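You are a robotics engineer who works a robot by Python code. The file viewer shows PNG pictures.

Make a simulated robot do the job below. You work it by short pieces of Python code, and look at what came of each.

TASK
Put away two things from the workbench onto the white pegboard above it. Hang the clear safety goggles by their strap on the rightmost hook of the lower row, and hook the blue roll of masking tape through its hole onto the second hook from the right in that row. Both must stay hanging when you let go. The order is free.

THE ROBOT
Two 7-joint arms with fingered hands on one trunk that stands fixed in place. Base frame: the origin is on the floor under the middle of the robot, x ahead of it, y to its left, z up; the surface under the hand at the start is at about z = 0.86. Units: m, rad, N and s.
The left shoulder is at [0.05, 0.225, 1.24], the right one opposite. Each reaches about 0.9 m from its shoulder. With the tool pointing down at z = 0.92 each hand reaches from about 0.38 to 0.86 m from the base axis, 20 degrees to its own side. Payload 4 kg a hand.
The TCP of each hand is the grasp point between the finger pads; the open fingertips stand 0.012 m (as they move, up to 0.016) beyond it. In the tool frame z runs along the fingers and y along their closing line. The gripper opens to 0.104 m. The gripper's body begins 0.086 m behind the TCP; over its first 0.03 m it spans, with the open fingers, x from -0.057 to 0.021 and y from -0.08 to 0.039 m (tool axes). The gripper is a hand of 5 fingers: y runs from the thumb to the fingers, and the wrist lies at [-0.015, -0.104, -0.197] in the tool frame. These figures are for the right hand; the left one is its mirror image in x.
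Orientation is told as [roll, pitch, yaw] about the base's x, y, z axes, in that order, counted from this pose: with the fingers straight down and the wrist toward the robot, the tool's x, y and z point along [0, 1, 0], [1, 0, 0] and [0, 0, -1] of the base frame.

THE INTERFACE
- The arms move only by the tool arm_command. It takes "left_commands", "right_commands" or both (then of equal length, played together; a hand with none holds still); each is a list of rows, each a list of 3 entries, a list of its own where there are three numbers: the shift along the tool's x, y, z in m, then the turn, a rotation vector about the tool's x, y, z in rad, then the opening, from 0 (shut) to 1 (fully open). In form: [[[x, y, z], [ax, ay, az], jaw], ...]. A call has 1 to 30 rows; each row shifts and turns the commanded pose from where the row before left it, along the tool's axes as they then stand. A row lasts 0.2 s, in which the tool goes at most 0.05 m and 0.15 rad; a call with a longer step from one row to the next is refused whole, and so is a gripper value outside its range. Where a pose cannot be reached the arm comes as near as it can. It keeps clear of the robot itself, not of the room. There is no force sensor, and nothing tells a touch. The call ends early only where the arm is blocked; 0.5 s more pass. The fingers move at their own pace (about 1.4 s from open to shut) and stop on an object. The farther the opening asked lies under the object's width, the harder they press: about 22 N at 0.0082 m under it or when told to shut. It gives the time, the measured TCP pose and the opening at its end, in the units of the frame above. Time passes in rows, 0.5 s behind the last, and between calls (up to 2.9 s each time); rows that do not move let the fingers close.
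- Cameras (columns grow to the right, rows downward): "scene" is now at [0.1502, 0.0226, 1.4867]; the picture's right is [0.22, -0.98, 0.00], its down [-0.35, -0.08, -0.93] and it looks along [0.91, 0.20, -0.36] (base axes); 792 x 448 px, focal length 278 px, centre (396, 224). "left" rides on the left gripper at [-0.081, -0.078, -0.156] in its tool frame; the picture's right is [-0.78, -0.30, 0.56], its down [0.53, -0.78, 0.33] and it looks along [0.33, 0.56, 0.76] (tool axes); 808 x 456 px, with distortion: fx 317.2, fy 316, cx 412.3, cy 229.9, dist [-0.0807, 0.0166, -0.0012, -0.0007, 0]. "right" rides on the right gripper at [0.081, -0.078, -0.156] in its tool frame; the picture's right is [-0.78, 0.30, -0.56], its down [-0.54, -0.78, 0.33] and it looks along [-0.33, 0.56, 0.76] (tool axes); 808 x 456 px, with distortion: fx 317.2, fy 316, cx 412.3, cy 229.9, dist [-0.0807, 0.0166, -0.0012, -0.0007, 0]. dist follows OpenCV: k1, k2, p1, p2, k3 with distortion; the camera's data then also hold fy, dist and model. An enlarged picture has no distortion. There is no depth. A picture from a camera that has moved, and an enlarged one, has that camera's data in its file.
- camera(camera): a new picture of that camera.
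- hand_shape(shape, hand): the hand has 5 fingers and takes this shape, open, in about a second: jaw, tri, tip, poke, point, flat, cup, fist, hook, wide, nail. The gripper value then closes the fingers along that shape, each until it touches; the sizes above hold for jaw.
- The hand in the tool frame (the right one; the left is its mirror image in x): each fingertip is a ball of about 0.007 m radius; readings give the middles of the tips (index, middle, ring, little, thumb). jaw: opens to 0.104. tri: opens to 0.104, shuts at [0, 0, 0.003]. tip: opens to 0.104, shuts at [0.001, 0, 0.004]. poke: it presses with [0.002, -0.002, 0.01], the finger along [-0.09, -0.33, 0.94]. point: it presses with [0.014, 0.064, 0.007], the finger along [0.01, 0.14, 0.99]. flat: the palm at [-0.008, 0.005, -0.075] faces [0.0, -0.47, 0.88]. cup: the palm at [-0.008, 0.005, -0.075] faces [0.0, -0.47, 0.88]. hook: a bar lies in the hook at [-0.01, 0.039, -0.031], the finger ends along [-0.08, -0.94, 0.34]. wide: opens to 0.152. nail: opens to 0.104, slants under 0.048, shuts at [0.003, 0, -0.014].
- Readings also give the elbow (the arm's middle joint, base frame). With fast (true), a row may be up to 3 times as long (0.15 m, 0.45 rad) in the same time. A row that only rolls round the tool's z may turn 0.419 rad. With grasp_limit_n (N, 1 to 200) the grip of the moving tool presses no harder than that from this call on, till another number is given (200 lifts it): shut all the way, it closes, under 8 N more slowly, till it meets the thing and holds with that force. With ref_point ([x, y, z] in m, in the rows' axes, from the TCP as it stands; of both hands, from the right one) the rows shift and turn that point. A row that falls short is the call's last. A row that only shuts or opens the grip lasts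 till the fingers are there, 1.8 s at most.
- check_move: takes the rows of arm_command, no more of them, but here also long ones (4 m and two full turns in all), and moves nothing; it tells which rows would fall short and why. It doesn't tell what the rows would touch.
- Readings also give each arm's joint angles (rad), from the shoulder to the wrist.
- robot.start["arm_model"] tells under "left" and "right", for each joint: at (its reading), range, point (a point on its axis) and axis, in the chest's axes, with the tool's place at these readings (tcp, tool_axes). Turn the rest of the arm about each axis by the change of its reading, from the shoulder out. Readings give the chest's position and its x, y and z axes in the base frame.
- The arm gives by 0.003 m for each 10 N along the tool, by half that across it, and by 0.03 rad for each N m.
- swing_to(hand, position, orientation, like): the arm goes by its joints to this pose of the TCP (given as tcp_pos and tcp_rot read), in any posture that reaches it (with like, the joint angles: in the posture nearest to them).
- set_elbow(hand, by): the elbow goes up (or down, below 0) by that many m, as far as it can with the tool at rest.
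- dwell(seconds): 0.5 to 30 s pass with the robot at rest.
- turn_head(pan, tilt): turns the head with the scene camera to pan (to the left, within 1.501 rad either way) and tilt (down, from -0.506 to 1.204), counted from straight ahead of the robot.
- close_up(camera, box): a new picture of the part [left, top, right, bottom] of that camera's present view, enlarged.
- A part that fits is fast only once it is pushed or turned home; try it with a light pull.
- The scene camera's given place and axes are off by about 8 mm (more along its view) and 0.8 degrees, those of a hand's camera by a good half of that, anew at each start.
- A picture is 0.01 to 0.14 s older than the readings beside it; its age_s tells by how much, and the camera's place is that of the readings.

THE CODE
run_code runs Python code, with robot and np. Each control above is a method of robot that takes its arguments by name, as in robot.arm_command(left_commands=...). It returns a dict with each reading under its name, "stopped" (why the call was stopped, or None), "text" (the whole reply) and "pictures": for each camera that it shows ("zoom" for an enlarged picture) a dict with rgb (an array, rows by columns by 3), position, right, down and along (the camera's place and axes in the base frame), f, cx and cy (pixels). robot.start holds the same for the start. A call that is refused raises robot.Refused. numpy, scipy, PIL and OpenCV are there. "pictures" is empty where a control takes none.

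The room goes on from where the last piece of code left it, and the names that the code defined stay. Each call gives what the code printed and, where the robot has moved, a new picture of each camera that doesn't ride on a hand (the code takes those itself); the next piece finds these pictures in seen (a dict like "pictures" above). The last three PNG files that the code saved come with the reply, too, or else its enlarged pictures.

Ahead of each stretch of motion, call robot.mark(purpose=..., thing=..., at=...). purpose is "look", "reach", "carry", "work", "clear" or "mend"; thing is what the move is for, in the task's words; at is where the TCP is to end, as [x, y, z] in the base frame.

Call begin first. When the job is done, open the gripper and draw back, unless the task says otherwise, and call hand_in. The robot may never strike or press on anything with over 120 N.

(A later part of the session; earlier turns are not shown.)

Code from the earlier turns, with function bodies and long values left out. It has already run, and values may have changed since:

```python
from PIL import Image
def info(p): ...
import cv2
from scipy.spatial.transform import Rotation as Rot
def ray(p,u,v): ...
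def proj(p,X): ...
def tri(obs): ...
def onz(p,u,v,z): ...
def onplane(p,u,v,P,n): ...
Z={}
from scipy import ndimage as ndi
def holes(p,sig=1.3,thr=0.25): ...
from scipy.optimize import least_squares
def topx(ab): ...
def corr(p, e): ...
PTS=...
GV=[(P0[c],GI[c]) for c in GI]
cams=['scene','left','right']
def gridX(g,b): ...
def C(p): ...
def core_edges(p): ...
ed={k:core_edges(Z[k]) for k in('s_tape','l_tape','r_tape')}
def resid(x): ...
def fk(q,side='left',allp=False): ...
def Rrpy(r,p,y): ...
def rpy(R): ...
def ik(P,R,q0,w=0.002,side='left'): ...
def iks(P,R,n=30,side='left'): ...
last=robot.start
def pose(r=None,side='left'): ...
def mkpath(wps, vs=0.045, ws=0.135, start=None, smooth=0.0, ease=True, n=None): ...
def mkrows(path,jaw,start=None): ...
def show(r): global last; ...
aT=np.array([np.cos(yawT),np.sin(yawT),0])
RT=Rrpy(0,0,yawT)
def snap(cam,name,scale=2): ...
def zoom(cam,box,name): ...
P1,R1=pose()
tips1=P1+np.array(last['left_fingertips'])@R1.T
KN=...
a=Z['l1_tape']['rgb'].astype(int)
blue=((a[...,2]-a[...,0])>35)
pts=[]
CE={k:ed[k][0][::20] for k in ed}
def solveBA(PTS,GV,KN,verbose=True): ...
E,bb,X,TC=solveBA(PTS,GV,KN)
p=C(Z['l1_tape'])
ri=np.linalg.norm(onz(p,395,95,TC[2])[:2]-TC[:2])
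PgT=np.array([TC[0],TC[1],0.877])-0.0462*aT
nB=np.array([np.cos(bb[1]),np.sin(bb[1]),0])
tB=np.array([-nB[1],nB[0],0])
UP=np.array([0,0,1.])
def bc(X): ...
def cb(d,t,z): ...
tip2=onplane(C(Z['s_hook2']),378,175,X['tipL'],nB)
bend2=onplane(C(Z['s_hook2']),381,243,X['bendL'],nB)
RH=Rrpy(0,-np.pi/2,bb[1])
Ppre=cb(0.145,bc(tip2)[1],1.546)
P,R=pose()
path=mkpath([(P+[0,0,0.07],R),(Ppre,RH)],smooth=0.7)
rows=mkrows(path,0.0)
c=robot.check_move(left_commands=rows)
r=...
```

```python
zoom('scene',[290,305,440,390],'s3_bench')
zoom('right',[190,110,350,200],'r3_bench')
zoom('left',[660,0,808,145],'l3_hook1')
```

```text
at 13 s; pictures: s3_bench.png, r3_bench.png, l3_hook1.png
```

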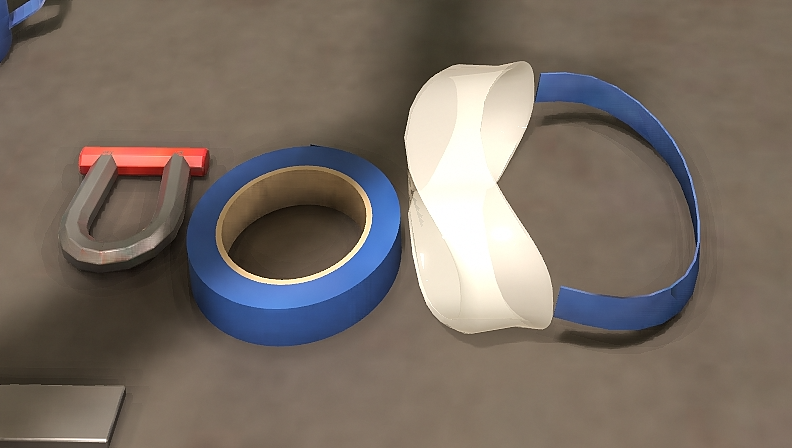

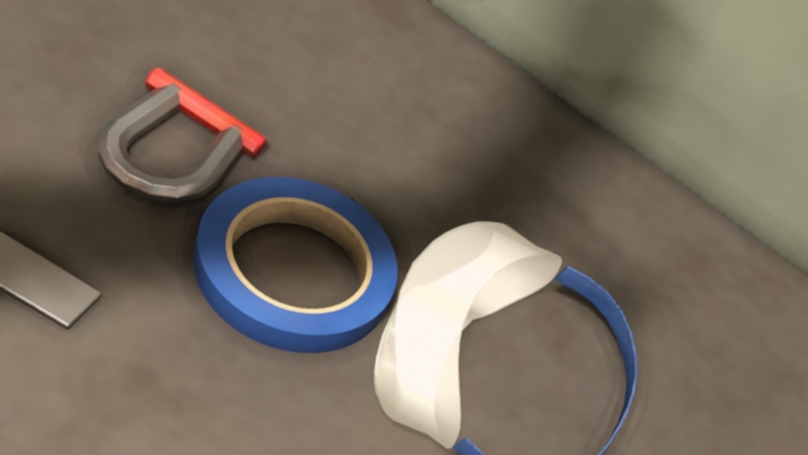

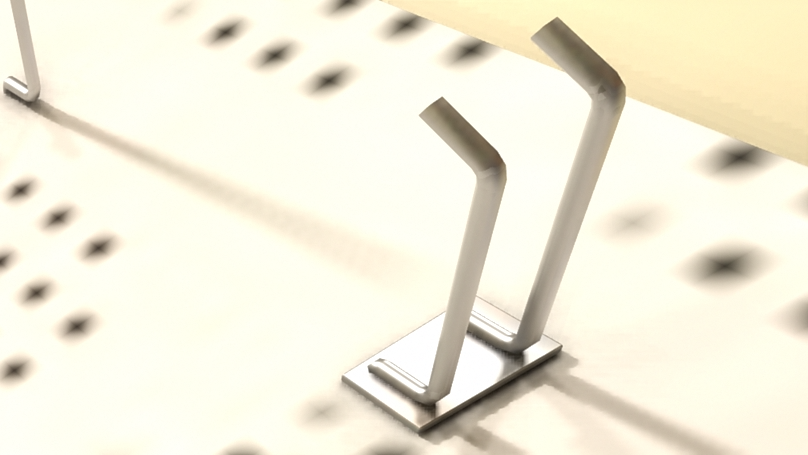

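```python
zoom('left',[390,210,530,289],'l3_hook2')
def circ(c,n,r,m=60):
    n=np.array(n,float); n/=np.linalg.norm(n); a=np.cross(n,[0.3,0.5,0.81]); a/=np.linalg.norm(a); b=np.cross(n,a)
    th=np.linspace(0,2*np.pi,m); return np.array(c)+r*(np.cos(th)[:,None]*a+np.sin(th)[:,None]*b)
def overlay(p,sets,name,scale=2,crop=None):
    im=np.array(Image.fromarray(p['rgb']).resize((p['rgb'].shape[1]*scale,p['rgb'].shape[0]*scale),Image.LANCZOS)).copy()
    for S,col in sets:
        for u,v in proj(C(p),S): cv2.circle(im,(int(u*scale),int(v*scale)),2,col,-1)
    if crop: im=im[crop[1]*scale:crop[3]*scale,crop[0]*scale:crop[2]*scale]
    Image.fromarray(im).save(name)
overlay(Z['l2'],[(circ(TC[:3],UP,TC[3]),(255,0,0)),(circ(TC[:3],UP,0.0558),(255,255,0))],'o.png',4,[280,130,520,370])
overlay(Z['s2_hand'],[(circ(TC[:3],UP,TC[3]),(255,0,0)),(circ(TC[:3],UP,0.0558),(255,255,0))],'o2.png',2)
```

```text
at 13 s; pictures: l3_hook2.png, o.png, o2.png
```

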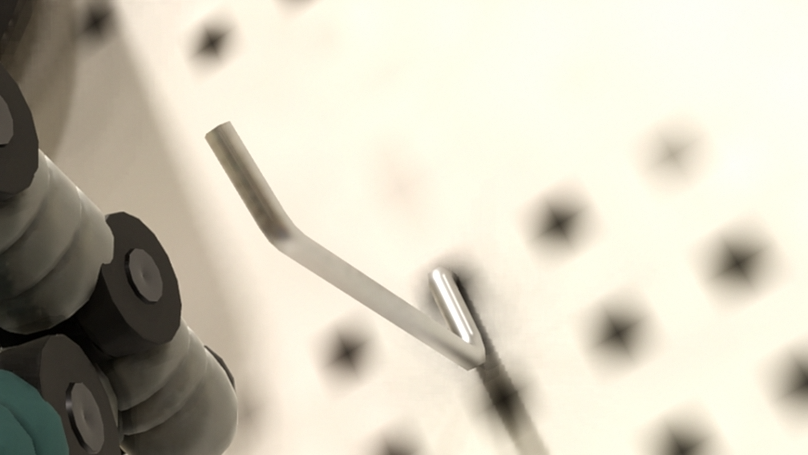

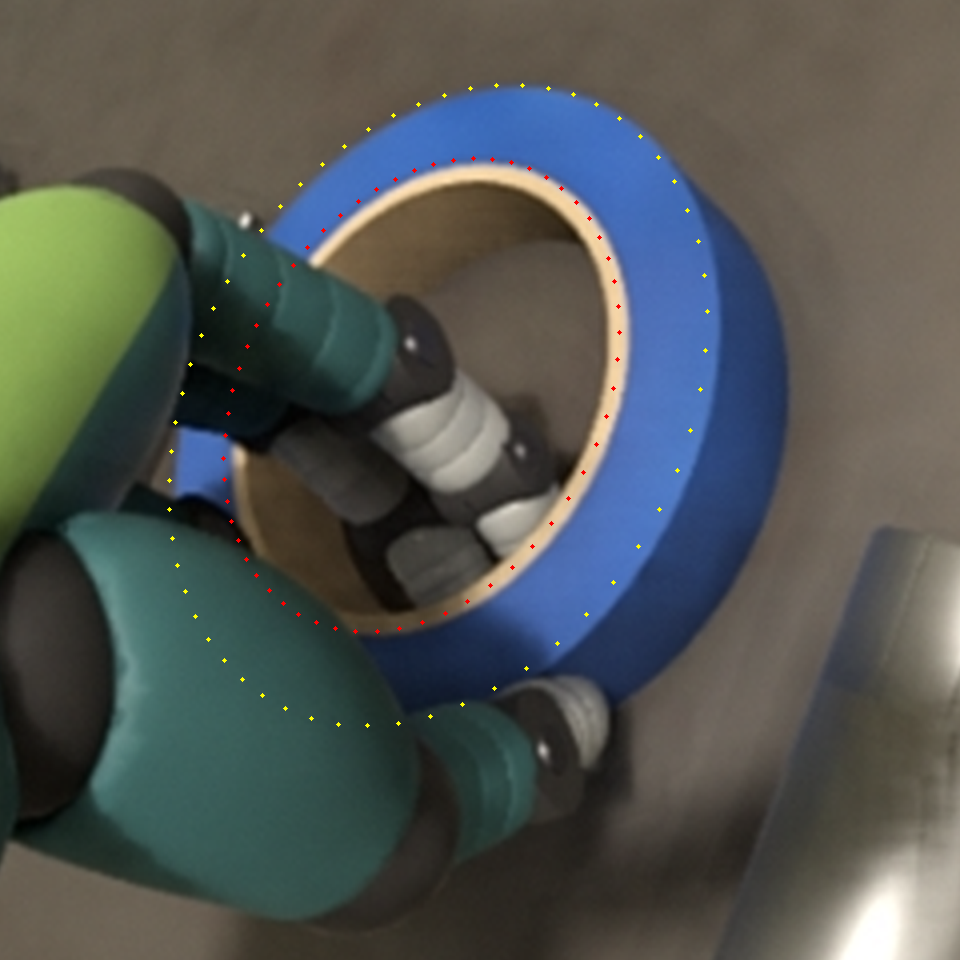

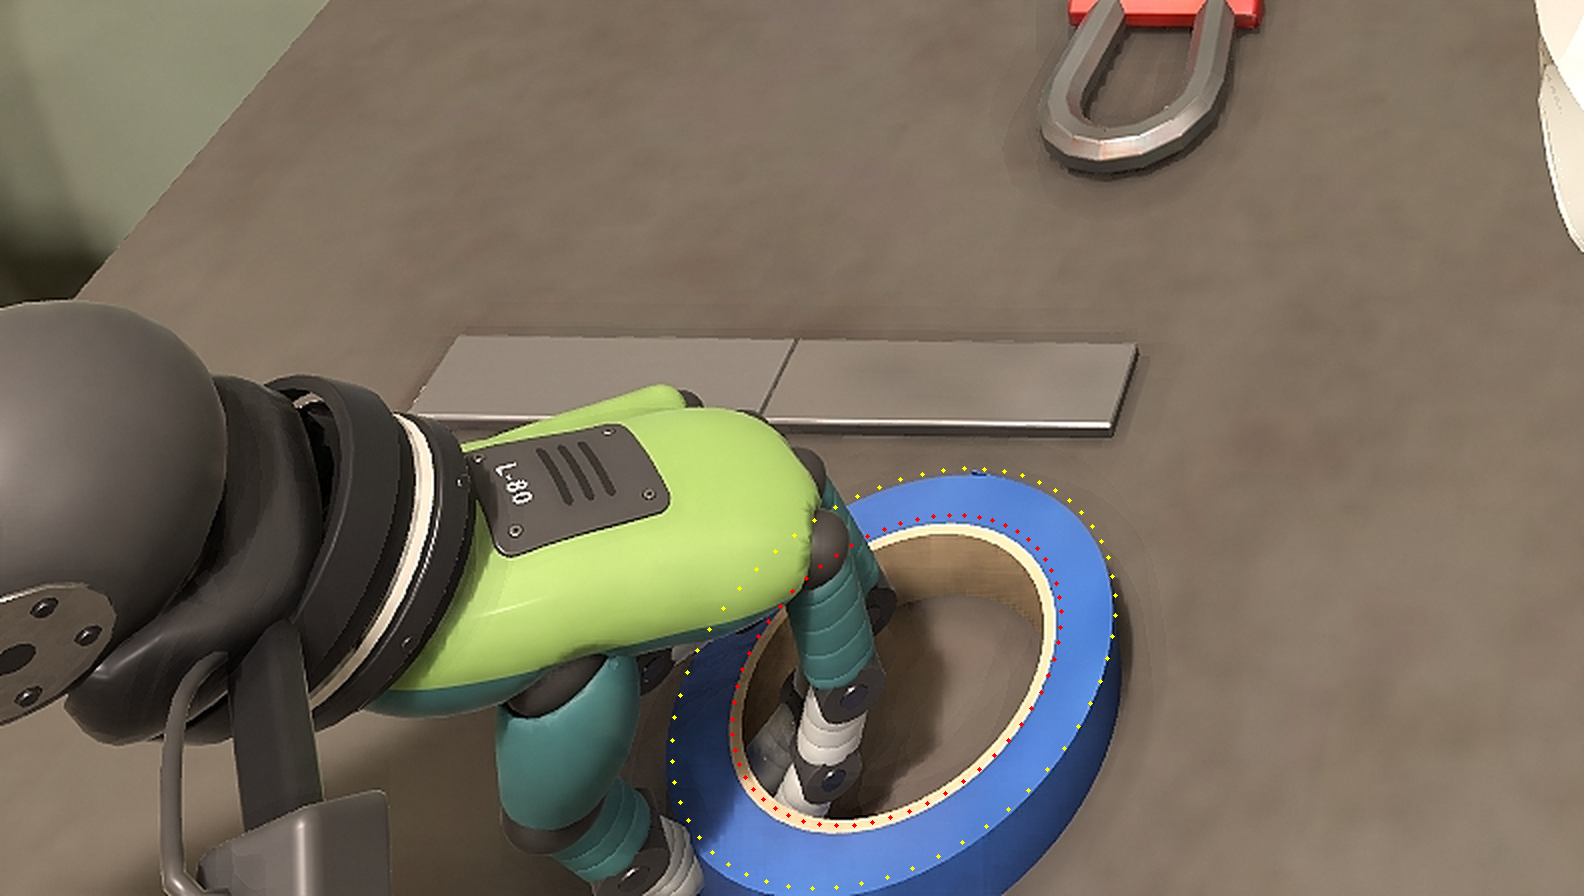

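```python
PTS['tipL'].append((Z['l3_hook1'],431,106)); PTS['tipR'].append((Z['l3_hook1'],544,28))
PTS['bendL'].append((Z['l3_hook1'],492,171)); PTS['bendR'].append((Z['l3_hook1'],610,93))
PTS['tip2']=[(Z['s_hook2'],378,175),(Z['l3_hook2'],218,129)]
PTS['bend2']=[(Z['s_hook2'],381,243),(Z['l3_hook2'],282,237)]
PTS['root2']=[(Z['s_hook2'],409,298),(Z['l3_hook2'],474,358)]
PTS['rootL']=[(Z['s_hook1'],386,302),(Z['l3_hook1'],436,394)]
# holes in the close left picture
hp=np.array([[1300,293],[1393,296],[1252,326],[1339,329],[1437,333],[1204,355],[1288,359],[1381,366],[1488,374],[1237,391],[1326,400],[1426,410],[1187,421],[1273,431],[1368,442],[1477,456],[1220,461],[1311,475],[1413,490],[1256,505],[1352,523],[976,497],[1037,511],[996,536],[1061,552],[1018,577],[1088,597],[1042,621],[1066,669],[917,581],[881,602],[936,623],[898,643],[954,666],[914,687],[975,713]])/2
G=np.array([[0,0,I,i,J,j] for I in range(6) for i in range(-2,3) for J in(0,1,2) for j in range(-2,3)],float)
pp=proj(C(Z['l3']),gridX(G,bb)); g=[]
for u,v in hp:
    k=np.argmin(np.linalg.norm(pp-[u,v],axis=1)); g.append([u,v,*G[k,2:]]); 
    if len(g)%6==0: print(pp[k]-[u,v])
GV2=GV+[(Z['l3'],np.array(g))]
E,bb,X,TC=solveBA(PTS,GV2,KN)
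nB=np.array([np.cos(bb[1]),np.sin(bb[1]),0]); tB=np.array([-nB[1],nB[0],0])
for k in('tipL','tipR','bendL','bendR','rootL','tip2','bend2','root2'): print(k,bc(X[k]))
def fit_tape(views,c0):
    es={k:core_edges(Z[k])[0][::8] for k in views}
    def resid(x):
        return np.concatenate([np.linalg.norm(np.array([onz(C(Z[k]),u,v,x[2]) for u,v in es[k]])[:,:2]-x[:2],axis=1)-0.0414 for k in es])
    o=least_squares(resid,c0); print('tape',o.x,np.std(o.fun)); return o.x
T2=fit_tape(['s3_bench','r3_bench'],[0.7,0.27,0.885])
s,rr=C(Z['s3_bench']),C(Z['r3_bench'])
print('pin R',tri([(s,207,158),(rr,260,143)]),'pin L',tri([(s,82,157),(rr,153,74)]),'bow',tri([(s,108,257),(rr,128,178)]))
print('pin R before',onz(C(Z['s_gog']),52,228,0.875),' now',onz(s,207,159,0.875))
print('strap far top',tri([(s,540,74),(rr,568,266)]),'near top',tri([(s,561,287),(rr,465,438)]))
print('tab',onz(s,311,146,0.885))
```

```text
[-2.8961 -3.1833]
[-3.2497 -4.441 ]
[-3.1909 -4.1207]
[-2.0525 -3.2408]
[-1.341  -2.8036]
[-1.6988 -3.1891]
rms 0.4111062499110981
scene [ 0.0088  0.0048 -0.0079  0.0075  0.0033 -0.0066] [0.0009 0.0012 0.0005 0.0012 0.0009 0.0004]
left [ 0.0027 -0.0002  0.0008 -0.0021 -0.0011  0.0055] [0.0005 0.0006 0.0004 0.0007 0.0005 0.0004]
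right [-0.0007  0.0024 -0.0052  0.0034  0.0025 -0.0017] [0.0019 0.0019 0.0009 0.002  0.0018 0.0011]
board [0.976  0.2135 0.5984 1.7422 0.1776 0.0242] [0.0005 0.0008 0.0011 0.0003 0.0002 0.    ]
tape [0.4895 0.3308 0.884  0.0414] [0.0006 0.0006 0.0012 0.0002]
tipL [0.9012 0.0142 1.6181] [0.0009 0.0008 0.0005]
tipR [ 0.9056 -0.0071  1.6179] [0.0009 0.0008 0.0005]
bendL [0.9094 0.0161 1.6004] [0.001  0.0008 0.0005]
bendR [ 0.9138 -0.0054  1.6003] [0.001  0.0008 0.0005]
plateTR [0.9953 0.0054 1.6191] [0.0031 0.001  0.0007]
bolt [ 0.7387 -0.013   0.8897] [0.0024 0.001  0.0033]
sft [0.8163 0.1817 0.9051] [0.0028 0.0012 0.0035]
sfb [0.8139 0.1835 0.8865] [0.0028 0.0012 0.0036]
snt [0.6698 0.1297 0.9058] [0.0011 0.0009 0.001 ]
snb [0.6698 0.1322 0.8862] [0.001  0.0009 0.001 ]
rulerc [0.5803 0.3208 0.8619] [0.0019 0.0015 0.0034]
rulerm [0.5567 0.4276 0.8627] [0.0018 0.0019 0.0035]
tab [0.5444 0.3426 0.8854] [0.0029 0.0026 0.005 ]
tip2 [0.8593 0.2534 1.6175] [0.0017 0.0012 0.0011]
bend2 [0.8695 0.2568 1.6011] [0.0019 0.0013 0.0011]
root2 [0.9314 0.2682 1.5947] [0.0029 0.0016 0.0012]
rootL [0.9836 0.0325 1.5953] [0.0026 0.001  0.001 ]
tipL [ 0.0923 -0.177   1.6181]
tipR [ 0.0924 -0.1989  1.6179]
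bendL [ 0.0838 -0.177   1.6004]
bendR [ 0.084  -0.1989  1.6003]
rootL [ 0.0078 -0.1767  1.5953]
tip2 [0.0825 0.0655 1.6175]
bend2 [0.0718 0.0667 1.6011]
root2 [0.0088 0.0648 1.5947]
tape [0.7038 0.2773 0.8848] 0.00032574835401645883
pin R (array([0.7528, 0.3529, 0.8677]), [0.001, 0.001]) pin L (array([0.7356, 0.4207, 0.8697]), [0.0001, 0.0001]) bow (array([0.6709, 0.371 , 0.8715]), [0.0018, 0.0018])
pin R before [0.7448 0.3473 0.875 ]  now [0.745  0.3475 0.875 ]
strap far top (array([0.8251, 0.1718, 0.9027]), [0.0003, 0.0003]) near top (array([0.6765, 0.1262, 0.9037]), [0.0, 0.0])
tab [0.7578 0.2892 0.885 ]
at 13 s; pictures: none, as the robot has not moved
```

```python
def masks(p):
    a=cv2.GaussianBlur(p['rgb'],(3,3),0).astype(int)
    white=(a.min(2)>150)&(a[...,1]>172)&(a[...,0]>=a[...,1]-6)
    blue=(a[...,2]-a[...,0])>12
    return white,blue
ims=[]
GM={}
seeds={'s_gog':(320,270),'r_gog':(290,220),'l_gog':(300,320),'l1_gog':(400,200),'l2_gog':(560,80),'s3_bench':(470,200),'r3_bench':(430,330)}
for k,(u,v) in seeds.items():
    w,b=masks(Z[k]); w=cv2.morphologyEx(w.astype(np.uint8),cv2.MORPH_OPEN,np.ones((3,3),np.uint8))
    w=cv2.morphologyEx(w,cv2.MORPH_CLOSE,np.ones((7,7),np.uint8))
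    lab,_=ndi.label(w); w=lab==lab[v,u]; GM[k]=(w,b)
    im=Z[k]['rgb'].copy(); im[w]=(im[w]*0.5+np.array([127,0,0])).astype(np.uint8); ims.append(cv2.resize(im,(400,226)))
ims.append(ims[0]*0)
Image.fromarray(np.vstack([np.hstack(ims[:4]),np.hstack(ims[4:])])).save('m.png')
```

```text
at 13 s; pictures: m.png
```

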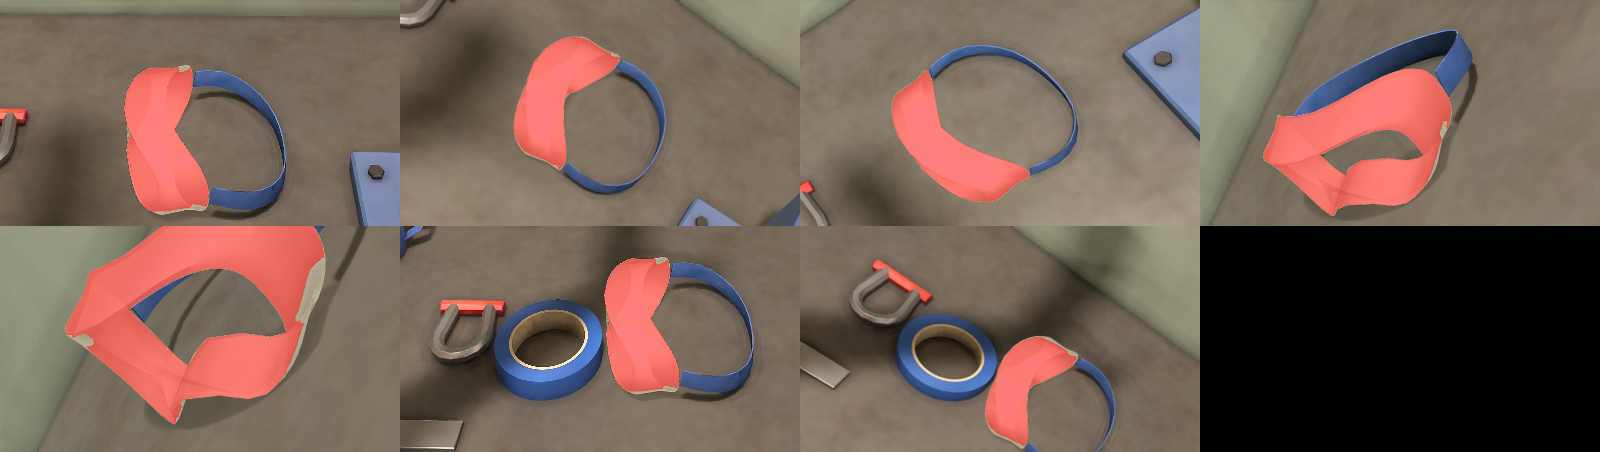

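```python
def gframe(far,near):
    c=np.array(far)-np.array(near); c[2]=0; c/=np.linalg.norm(c); a=np.array([c[1],-c[0],0]); o=(np.array(far)+np.array(near))/2; o[2]=0.86
    return o,np.stack([c,a,UP],1)   # columns: c (width), a (to strap back), up
Og,Rg=gframe((X['sft']+X['sfb'])/2,(X['snt']+X['snb'])/2); print(Og,Rg,np.linalg.norm(X['sft']-X['snt']))
gc,ga,gz=np.meshgrid(np.arange(-0.1,0.1001,0.002),np.arange(-0.09,0.02,0.002),np.arange(0,0.1,0.002),indexing='ij')
V=np.stack([gc,ga,gz],-1).reshape(-1,3); keep=np.ones(len(V),bool)
for k in['s_gog','r_gog','l_gog','l1_gog','l2_gog']:
    a=cv2.GaussianBlur(Z[k]['rgb'],(3,3),0).astype(int); w=GM[k][0]|((a[...,1]>150)&(a[...,0]>=a[...,1])&(a[...,0]-a[...,1]<14)&ndi.binary_dilation(GM[k][0],iterations=25))
    w=ndi.binary_dilation(w,iterations=3 if k[:2] not in('l1','l2') else 7)
    if k=='l2_gog': w[0,:]|=w[9,:]; w[:9,:]|=w[9,:]
    if k=='l1_gog': pass
    for sgn in(1,-1):
        uv=proj(C(Z[k]),Og+(V*[sgn,1,1])@Rg.T); u=uv[:,0].astype(int); v=uv[:,1].astype(int)
        ins=(u>=0)&(v>=0)&(u<w.shape[1])&(v<w.shape[0]); ok=np.ones(len(V),bool); ok[ins]=w[v[ins],u[ins]]; keep&=ok
VG=V[keep]; print(len(VG),VG.min(0),VG.max(0))
K=keep.reshape(gc.shape)
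top=(K*gz).max(2); 
def colimg(A,mx): 
    im=cv2.applyColorMap(np.clip(A/mx*255,0,255).astype(np.uint8),cv2.COLORMAP_JET)[...,::-1].copy(); im[A==0]=255; return cv2.resize(im,None,fx=6,fy=6,interpolation=cv2.INTER_NEAREST)
i1=colimg(top.T,0.09); i2=colimg((K*(0.02-ga)).max(1).T[::-1],0.11)
secs=[cv2.resize((255-255*K[i].T[::-1]).astype(np.uint8),None,fx=4,fy=4,interpolation=cv2.INTER_NEAREST) for i in(50,57,65,72,80)]
for s_ in secs: s_[:,0]=128
Image.fromarray(np.vstack([i1,i2])).save('c1.png'); Image.fromarray(np.hstack(secs)).save('c2.png')
for i in(50,55,60,65,70,75,80,85):
    S=K[i]; 
    if S.any():
        aa,zz=ga[i][S],gz[i][S]; up=zz>zz.max()-0.008
        print(round(gc[i,0,0],3),'a',aa.min().round(3),aa.max().round(3),'z',zz.min().round(3),zz.max().round(3),'top a',aa[up].min().round(3),aa[up].max().round(3))
# strap top edge from the left top view
ST=np.array([onz(C(Z['l_gog']),u,v,0.9055) for u,v in[(262,137),(303,101),(340,92),(372,90),(410,96),(450,110),(490,138),(525,173),(549,209),(555,240),(552,265),(541,293),(518,313),(490,327),(466,337)]])
STg=(ST-Og)@Rg; print(STg)
```

```text
[0.7424 0.1568 0.86  ] [[ 0.9423  0.3349  0.    ]
 [ 0.3349 -0.9423  0.    ]
 [ 0.      0.      1.    ]] 0.15543467328573993
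41303 [-0.082 -0.076  0.   ] [ 0.082 -0.002  0.084]
0.0 a -0.076 -0.026 z 0.0 0.084 top a -0.074 -0.044
0.01 a -0.074 -0.03 z 0.0 0.08 top a -0.074 -0.036
0.02 a -0.074 -0.028 z 0.0 0.078 top a -0.074 -0.032
0.03 a -0.072 -0.024 z 0.0 0.076 top a -0.07 -0.028
0.04 a -0.068 -0.018 z 0.0 0.072 top a -0.068 -0.024
0.05 a -0.062 -0.014 z 0.0 0.07 top a -0.062 -0.018
0.06 a -0.056 -0.008 z 0.002 0.068 top a -0.056 -0.012
0.07 a -0.05 -0.004 z 0.012 0.06 top a -0.05 -0.004
[[ 0.0778  0.0015  0.0455]
 [ 0.0796  0.0293  0.0455]
 [ 0.0702  0.0453  0.0455]
 [ 0.0596  0.0567  0.0455]
 [ 0.0436  0.067   0.0455]
 [ 0.0238  0.0747  0.0455]
 [-0.0014  0.0771  0.0455]
 [-0.027   0.0756  0.0455]
 [-0.0489  0.0704  0.0455]
 [-0.0631  0.0616  0.0455]
 [-0.0721  0.0523  0.0455]
 [-0.08    0.0396  0.0455]
 [-0.0814  0.0258  0.0455]
 [-0.0789  0.0123  0.0455]
 [-0.076   0.0013  0.0455]]
at 13 s; pictures: c1.png, c2.png
```

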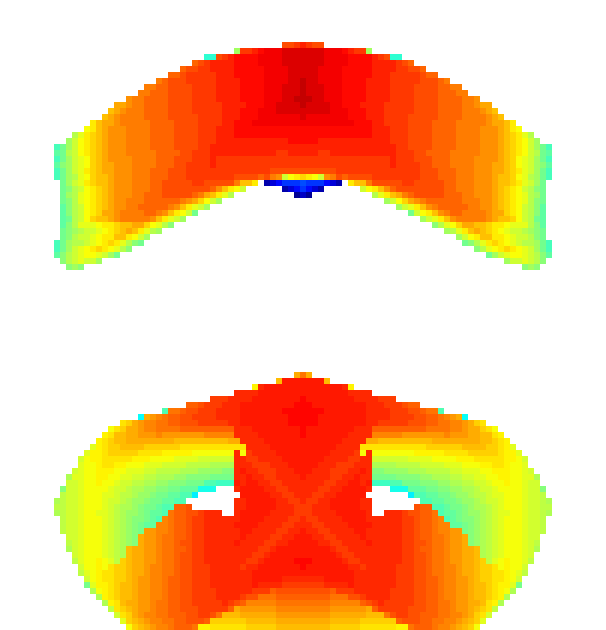

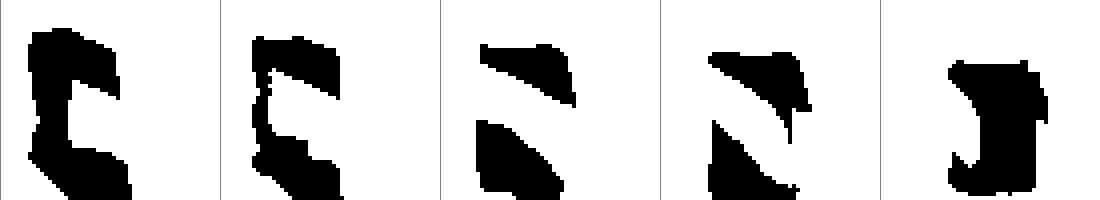

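```python
yawT=np.radians(5); RT=Rrpy(0,0,yawT)
PgT=np.array([T2[0],T2[1],0.875])-0.005*RT[:,0]
robot.mark(purpose='mend',thing='blue roll of masking tape',at=PgT.round(3).tolist())
r=robot.hand_shape(shape='wide',hand='left'); show(r)
P,R=pose(); Ph=PgT+[0,0,0.07]
from scipy.spatial.transform import Slerp
def slerp(A,B,f): return A@Rot.from_rotvec(f*Rot.from_matrix(A.T@B).as_rotvec()).as_matrix()
path=mkpath([(np.array([0.715,0.245,1.41]),slerp(R,RT,0.25)),(Ph+[0,0,0.06],RT),(Ph,RT)],smooth=1.0)
rows=mkrows(path,np.linspace(0.98,0.88,len(path)))
for p,r_ in path[:8]: print(bc(p),bc(p+r_@np.array([0,0.09,0.0])),bc(p+r_@np.array([0,-0.09,0.0])))
c=robot.check_move(left_commands=rows); print(c['text'])
if 'every row' in c['text']:
    r=robot.arm_command(left_commands=rows); show(r)
    snap('left','l4'); zoom('scene',[250,270,450,383],'s4')
```

```text
{'stopped': None, 'time_s': 14.1, 'left_tcp_pos': [0.7925, 0.2383, 1.5474], 'left_tcp_rot': [2.106, -1.563, -1.901], 'left_grip_width': 0.1463, 'left_joint angles': [1.833, 0.557, -1.405, 1.206, -0.452, -0.82, 1.665], 'left_elbow': [0.3463, 0.3925, 1.3233]}
tips [[-0.0081, 0.0794, -0.013], [0.0113, 0.0786, -0.0082], [0.0274, 0.0781, -0.0143], [0.0453, 0.068, -0.0287], [0.0011, -0.0785, -0.0113]]
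[0.162  0.0684 1.527 ] [0.1571 0.0674 1.6169] [0.1669 0.0693 1.4371]
[0.1819 0.0746 1.4898] [0.1675 0.0729 1.5787] [0.1963 0.0762 1.401 ]
[0.2007 0.0806 1.4524] [0.1769 0.0782 1.5391] [0.2245 0.0829 1.3656]
[0.2154 0.0859 1.4138] [0.1821 0.0828 1.4973] [0.2486 0.089  1.3302]
[0.2232 0.0901 1.3733] [0.1805 0.0861 1.4524] [0.266  0.0941 1.2942]
[0.2259 0.0935 1.3313] [0.1738 0.0886 1.4046] [0.2779 0.0984 1.2581]
[0.2267 0.0966 1.2889] [0.1661 0.0908 1.3551] [0.2873 0.1024 1.2226]
[0.2272 0.0996 1.2464] [0.1589 0.0929 1.3046] [0.2955 0.1064 1.1882]
every row is in reach
left fingertips at the last pose, as now bent (base frame): [[0.785, 0.268, 0.957], [0.782, 0.286, 0.953], [0.78, 0.303, 0.957], [0.769, 0.319, 0.972], [0.626, 0.262, 0.954]]
{'stopped': None, 'time_s': 17.8, 'left_tcp_pos': [0.7029, 0.2672, 0.9451], 'left_tcp_rot': [-0.009, -0.002, 0.091], 'left_grip_width': 0.1331, 'left_joint angles': [1.438, 0.733, -1.646, 1.337, 1.007, -0.929, 0.922], 'left_elbow': [0.3218, 0.4433, 1.2019]}
tips [[-0.0062, 0.0715, -0.0054], [0.0112, 0.0744, -0.0049], [0.0266, 0.0751, -0.0091], [0.0439, 0.0713, -0.0298], [0.0003, -0.0739, -0.0068]]
at 18 s; pictures: scene, l4.png, s4.png
```

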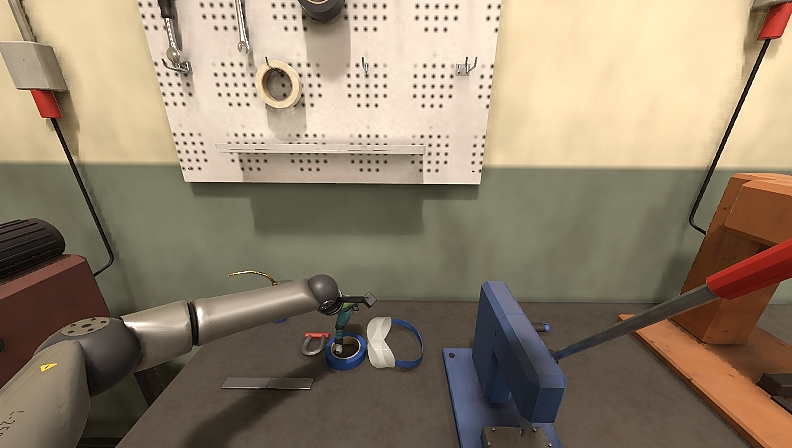

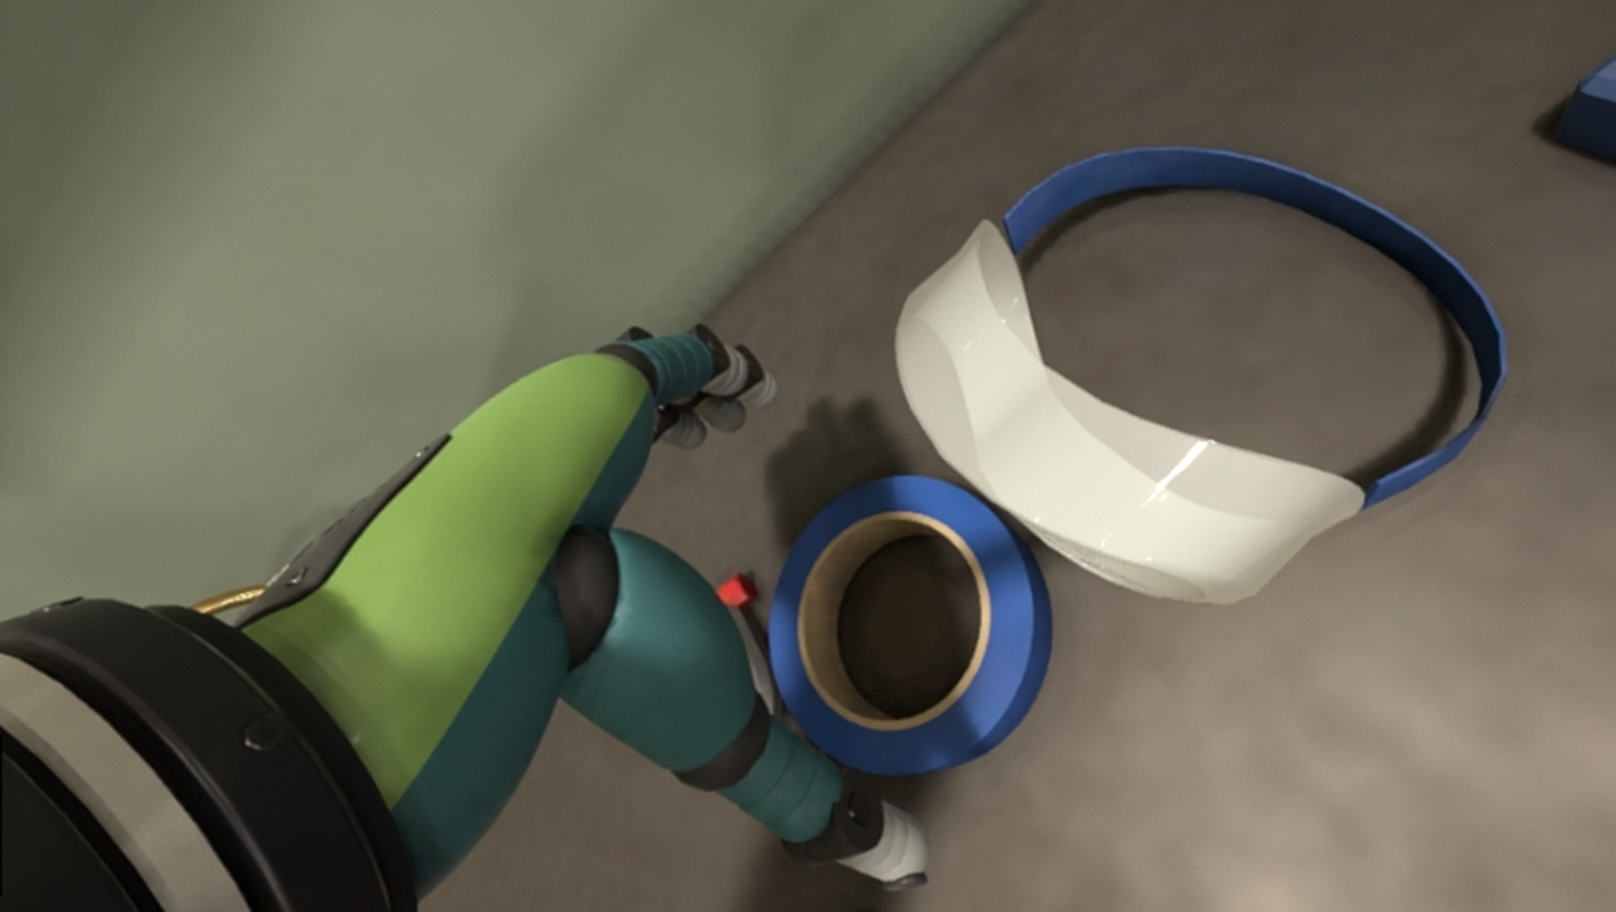

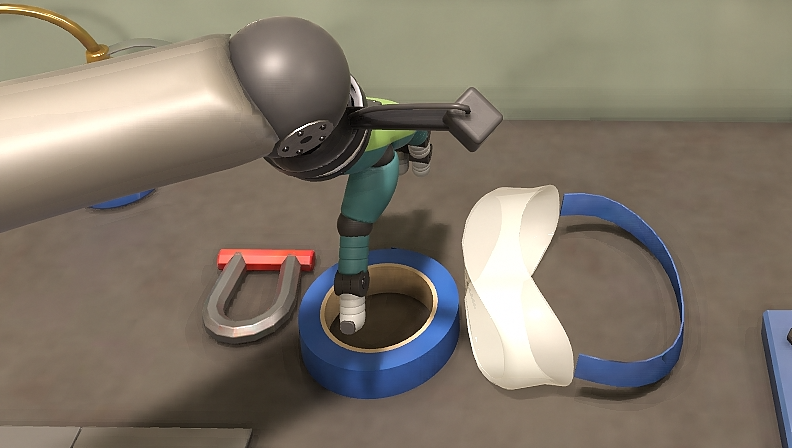

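```python
zoom('left',[430,60,790,310],'l4_gog')
zoom('left',[330,225,600,400],'l4_tape')
T3=fit_tape(['l4_tape','s3_bench','r3_bench'],T2)
e=core_edges(Z['l4_tape'])[0][::8]; q=np.array([onz(C(Z['l4_tape']),u,v,0.885) for u,v in e])
o=least_squares(lambda x:np.linalg.norm(q[:,:2]-x[:2],axis=1)-x[2],[0.7,0.27,0.04]); print(o.x); T3=o.x
P,R=pose(); tp=P+np.array(last['left_fingertips'])@R.T
overlay(Z['l4'],[(tp,(255,0,0)),(circ([*T3[:2],0.885],UP,0.0558),(255,255,0))],'o.png',2)
```

```text
tape [0.705  0.2778 0.8837] 0.0003995600203042817
[0.705  0.2773 0.0414]
at 18 s; pictures: l4_gog.png, l4_tape.png, o.png
```

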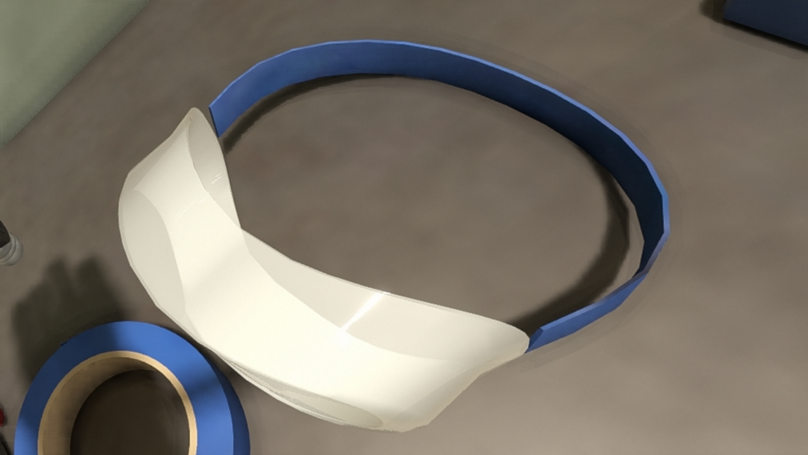

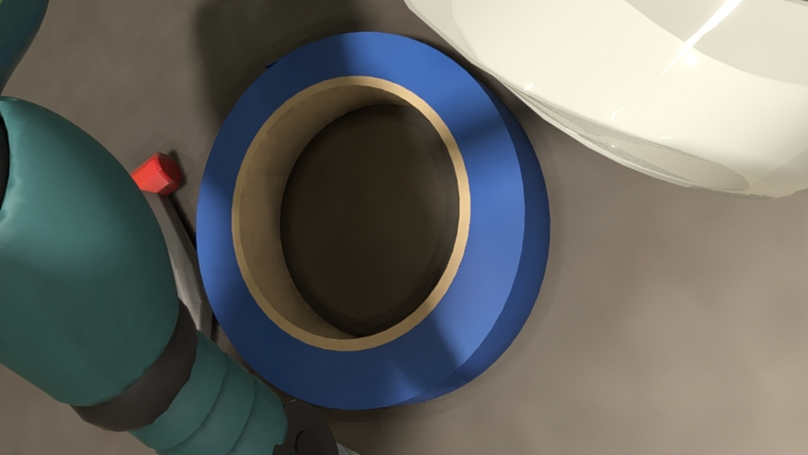

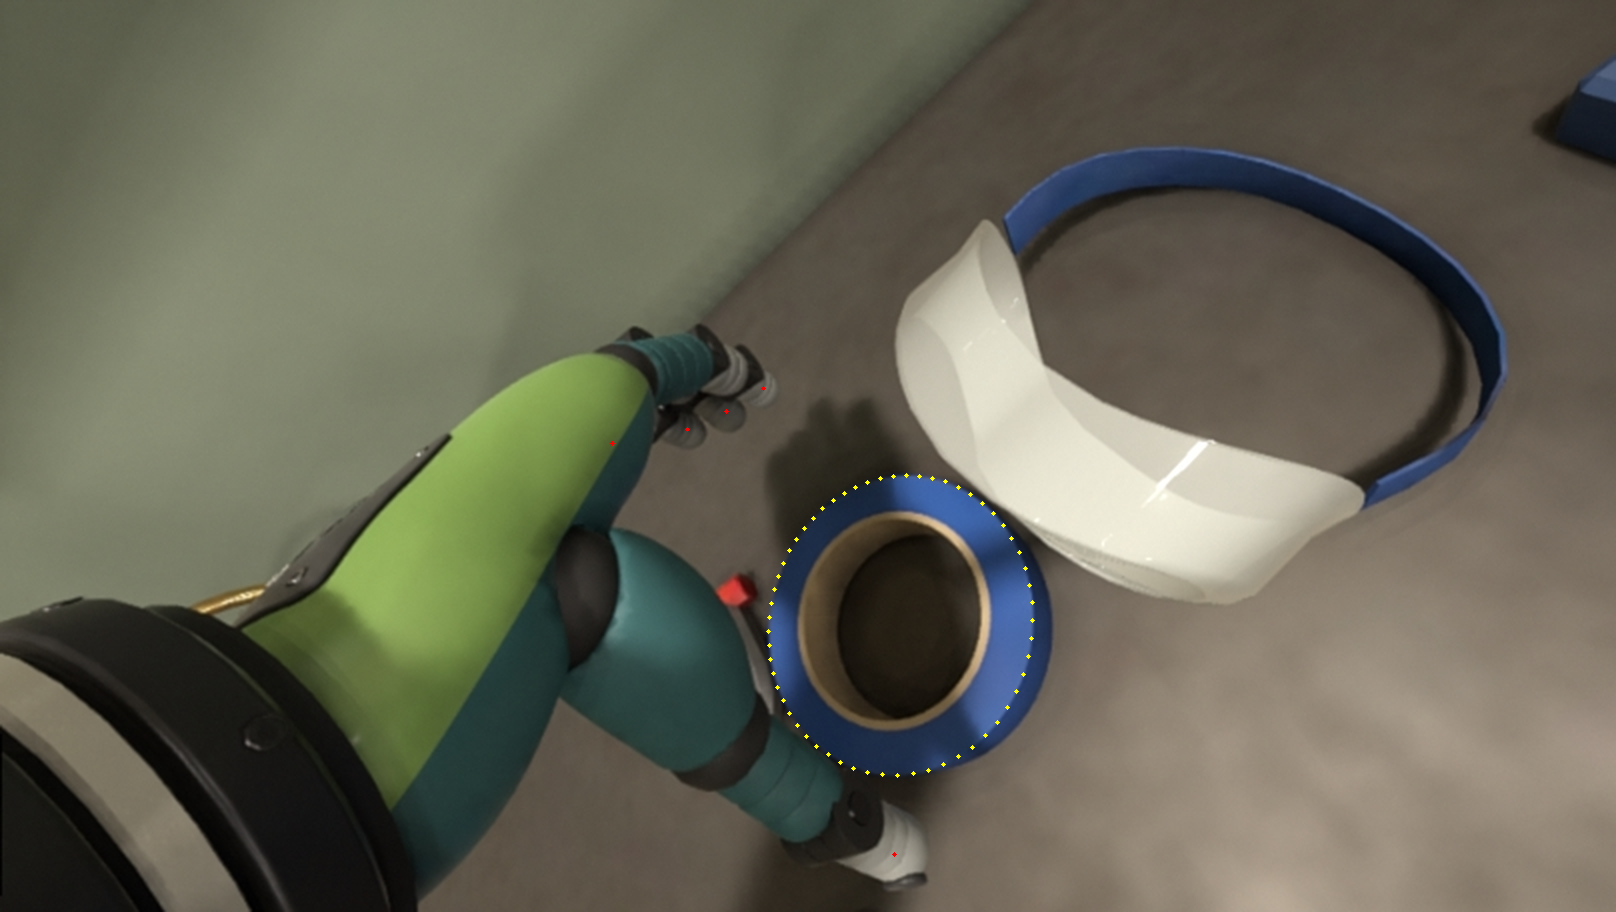

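```python
PgT=np.array([T3[0],T3[1],0.872])-0.005*RT[:,0]
robot.mark(purpose='mend',thing='blue roll of masking tape',at=PgT.round(3).tolist())
path=mkpath([(PgT+[0,0,0.035],RT),(PgT,RT)],vs=0.028,smooth=0.4); rows=mkrows(path,0.88)
rows+=[[[0,0,0],[0,0,0],0.6]]
r=robot.arm_command(left_commands=rows,grasp_limit_n=14); show(r)
snap('left','l5'); zoom('scene',[270,290,430,381],'s5')
```

```text
{'stopped': None, 'time_s': 20.4, 'left_tcp_pos': [0.7081, 0.2716, 0.8714], 'left_tcp_rot': [0.001, 0.0, 0.093], 'left_grip_width': 0.1107, 'left_joint angles': [1.332, 0.677, -1.681, 1.216, 0.946, -0.801, 0.942], 'left_elbow': [0.3272, 0.43, 1.1721]}
tips [[-0.006, 0.0619, -0.0001], [0.011, 0.0601, 0.0032], [0.0262, 0.0543, -0.0004], [0.0436, 0.0532, -0.0172], [-0.0011, -0.06, 0.0]]
at 20 s; pictures: scene, l5.png, s5.png
```

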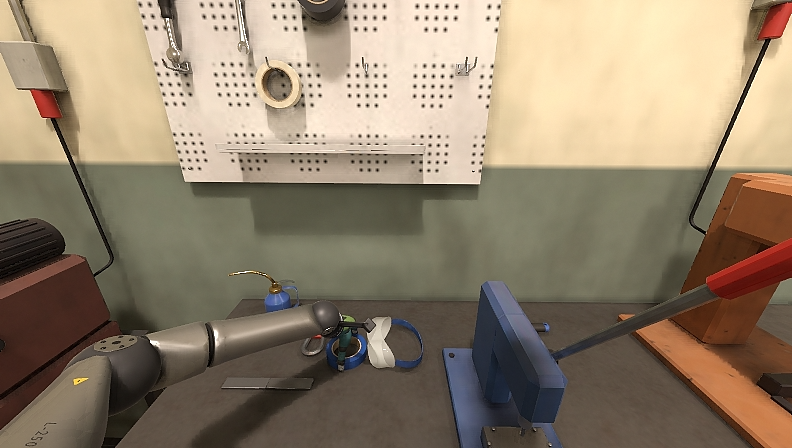

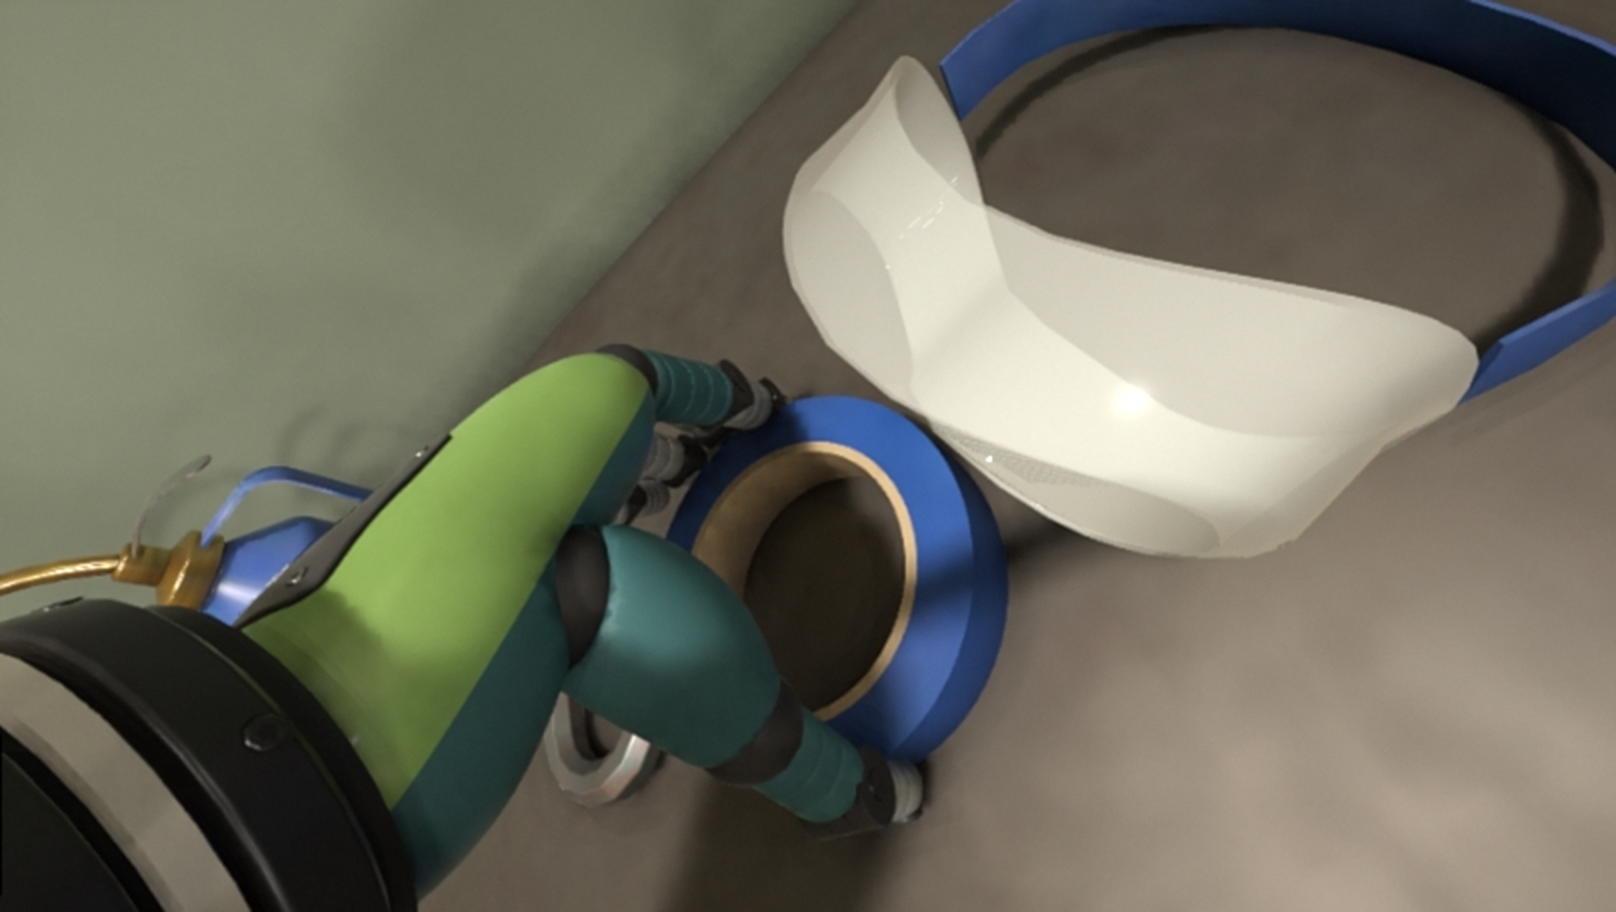

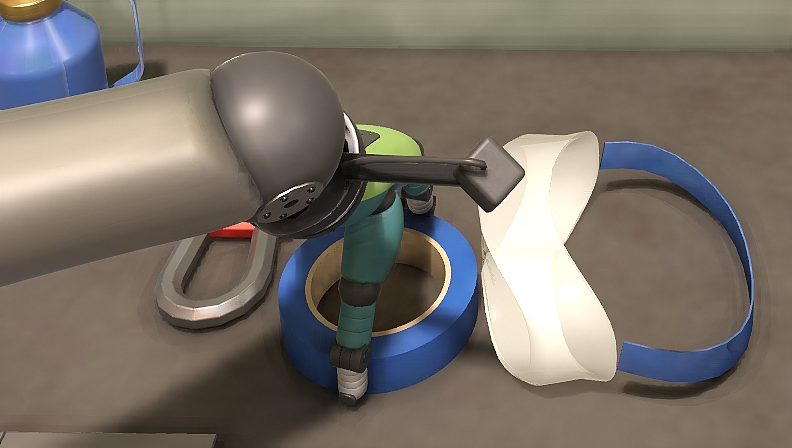

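```python
robot.mark(purpose='carry',thing='blue roll of masking tape',at=cb(0.055,0.066,1.566).round(3).tolist())
P,R=pose()
path=mkpath([(P+[-0.003,0.008,0.03],R),(P+[-0.012,0.01,0.10],R)],vs=0.03,smooth=0.5); rows=mkrows(path,0.6)
r=robot.arm_command(left_commands=rows); show(r)
snap('left','l6')
def ring_in_hand(p,r,x0=None,name='o.png'):
    # fit the near core edge (blue/cardboard border) in a left picture, in the tool frame
    P,R=pose(r); a=p['rgb'].astype(float); sc=(a[...,2]-a[...,0])
    x=np.array(x0 if x0 is not None else [0.004,0,-0.0135,0,0.])
    for it in range(2):
        n=R@np.array([x[3],x[4],1]); c=P+R@x[:3]; pts=[]
        A=proj(C(p),circ(c,n,0.036,90)); B=proj(C(p),circ(c,n,0.048,90))
        for a0,b0 in zip(A,B):
            s=np.linspace(0,1,60)[:,None]; L=a0+(b0-a0)*s; v=ndi.map_coordinates(sc,[L[:,1]-.5,L[:,0]-.5],order=1)
            g=ndi.map_coordinates(a[...,1]-a[...,2],[L[:,1]-.5,L[:,0]-.5],order=1)
            if v[-1]>30 and g[-1]<-15 and v.min()<-25:
                i0=np.argmin(v); th=(v[i0]+v[-1])/2; k=i0+np.argmax(v[i0:]>th); pts.append(L[k])
        def f(x):
            n=R@np.array([x[3],x[4],1]); c=P+R@x[:3]
            q=np.array([onplane(C(p),u,v,c,n) for u,v in pts]); return np.linalg.norm(q-c,axis=1)-0.0414
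        o=least_squares(f,x,loss='soft_l1',f_scale=0.0005); x=o.x
    print('ring near-face centre in tool',x[:3],'tilt deg',np.degrees(x[3:]),len(pts),np.std(o.fun))
    return x
ring_in_hand(Z['l5'],{'left_tcp_pos':[0.7081, 0.2716, 0.8714],'left_tcp_rot':[0.001, 0.0, 0.093]})
xr=ring_in_hand(Z['l6'],last)
```

```text
{'stopped': None, 'time_s': 21.9, 'left_tcp_pos': [0.696, 0.2836, 0.9702], 'left_tcp_rot': [0.002, 0.001, 0.093], 'left_grip_width': 0.1084, 'left_joint angles': [1.48, 0.784, -1.637, 1.384, 1.04, -0.969, 0.885], 'left_elbow': [0.3103, 0.4596, 1.2148]}
tips [[-0.0063, 0.064, 0.0012], [0.0109, 0.0597, 0.0035], [0.0272, 0.0534, -0.0002], [0.0436, 0.0532, -0.0172], [-0.0002, -0.0632, 0.0002]]
ring near-face centre in tool [ 0.0039 -0.0001 -0.012 ] tilt deg [0.6156 0.2982] 36 0.00011509530709847364
ring near-face centre in tool [ 0.0038 -0.0016 -0.0096] tilt deg [-0.8762  0.0191] 40 8.482496570464596e-05
at 22 s; pictures: scene, l6.png
```

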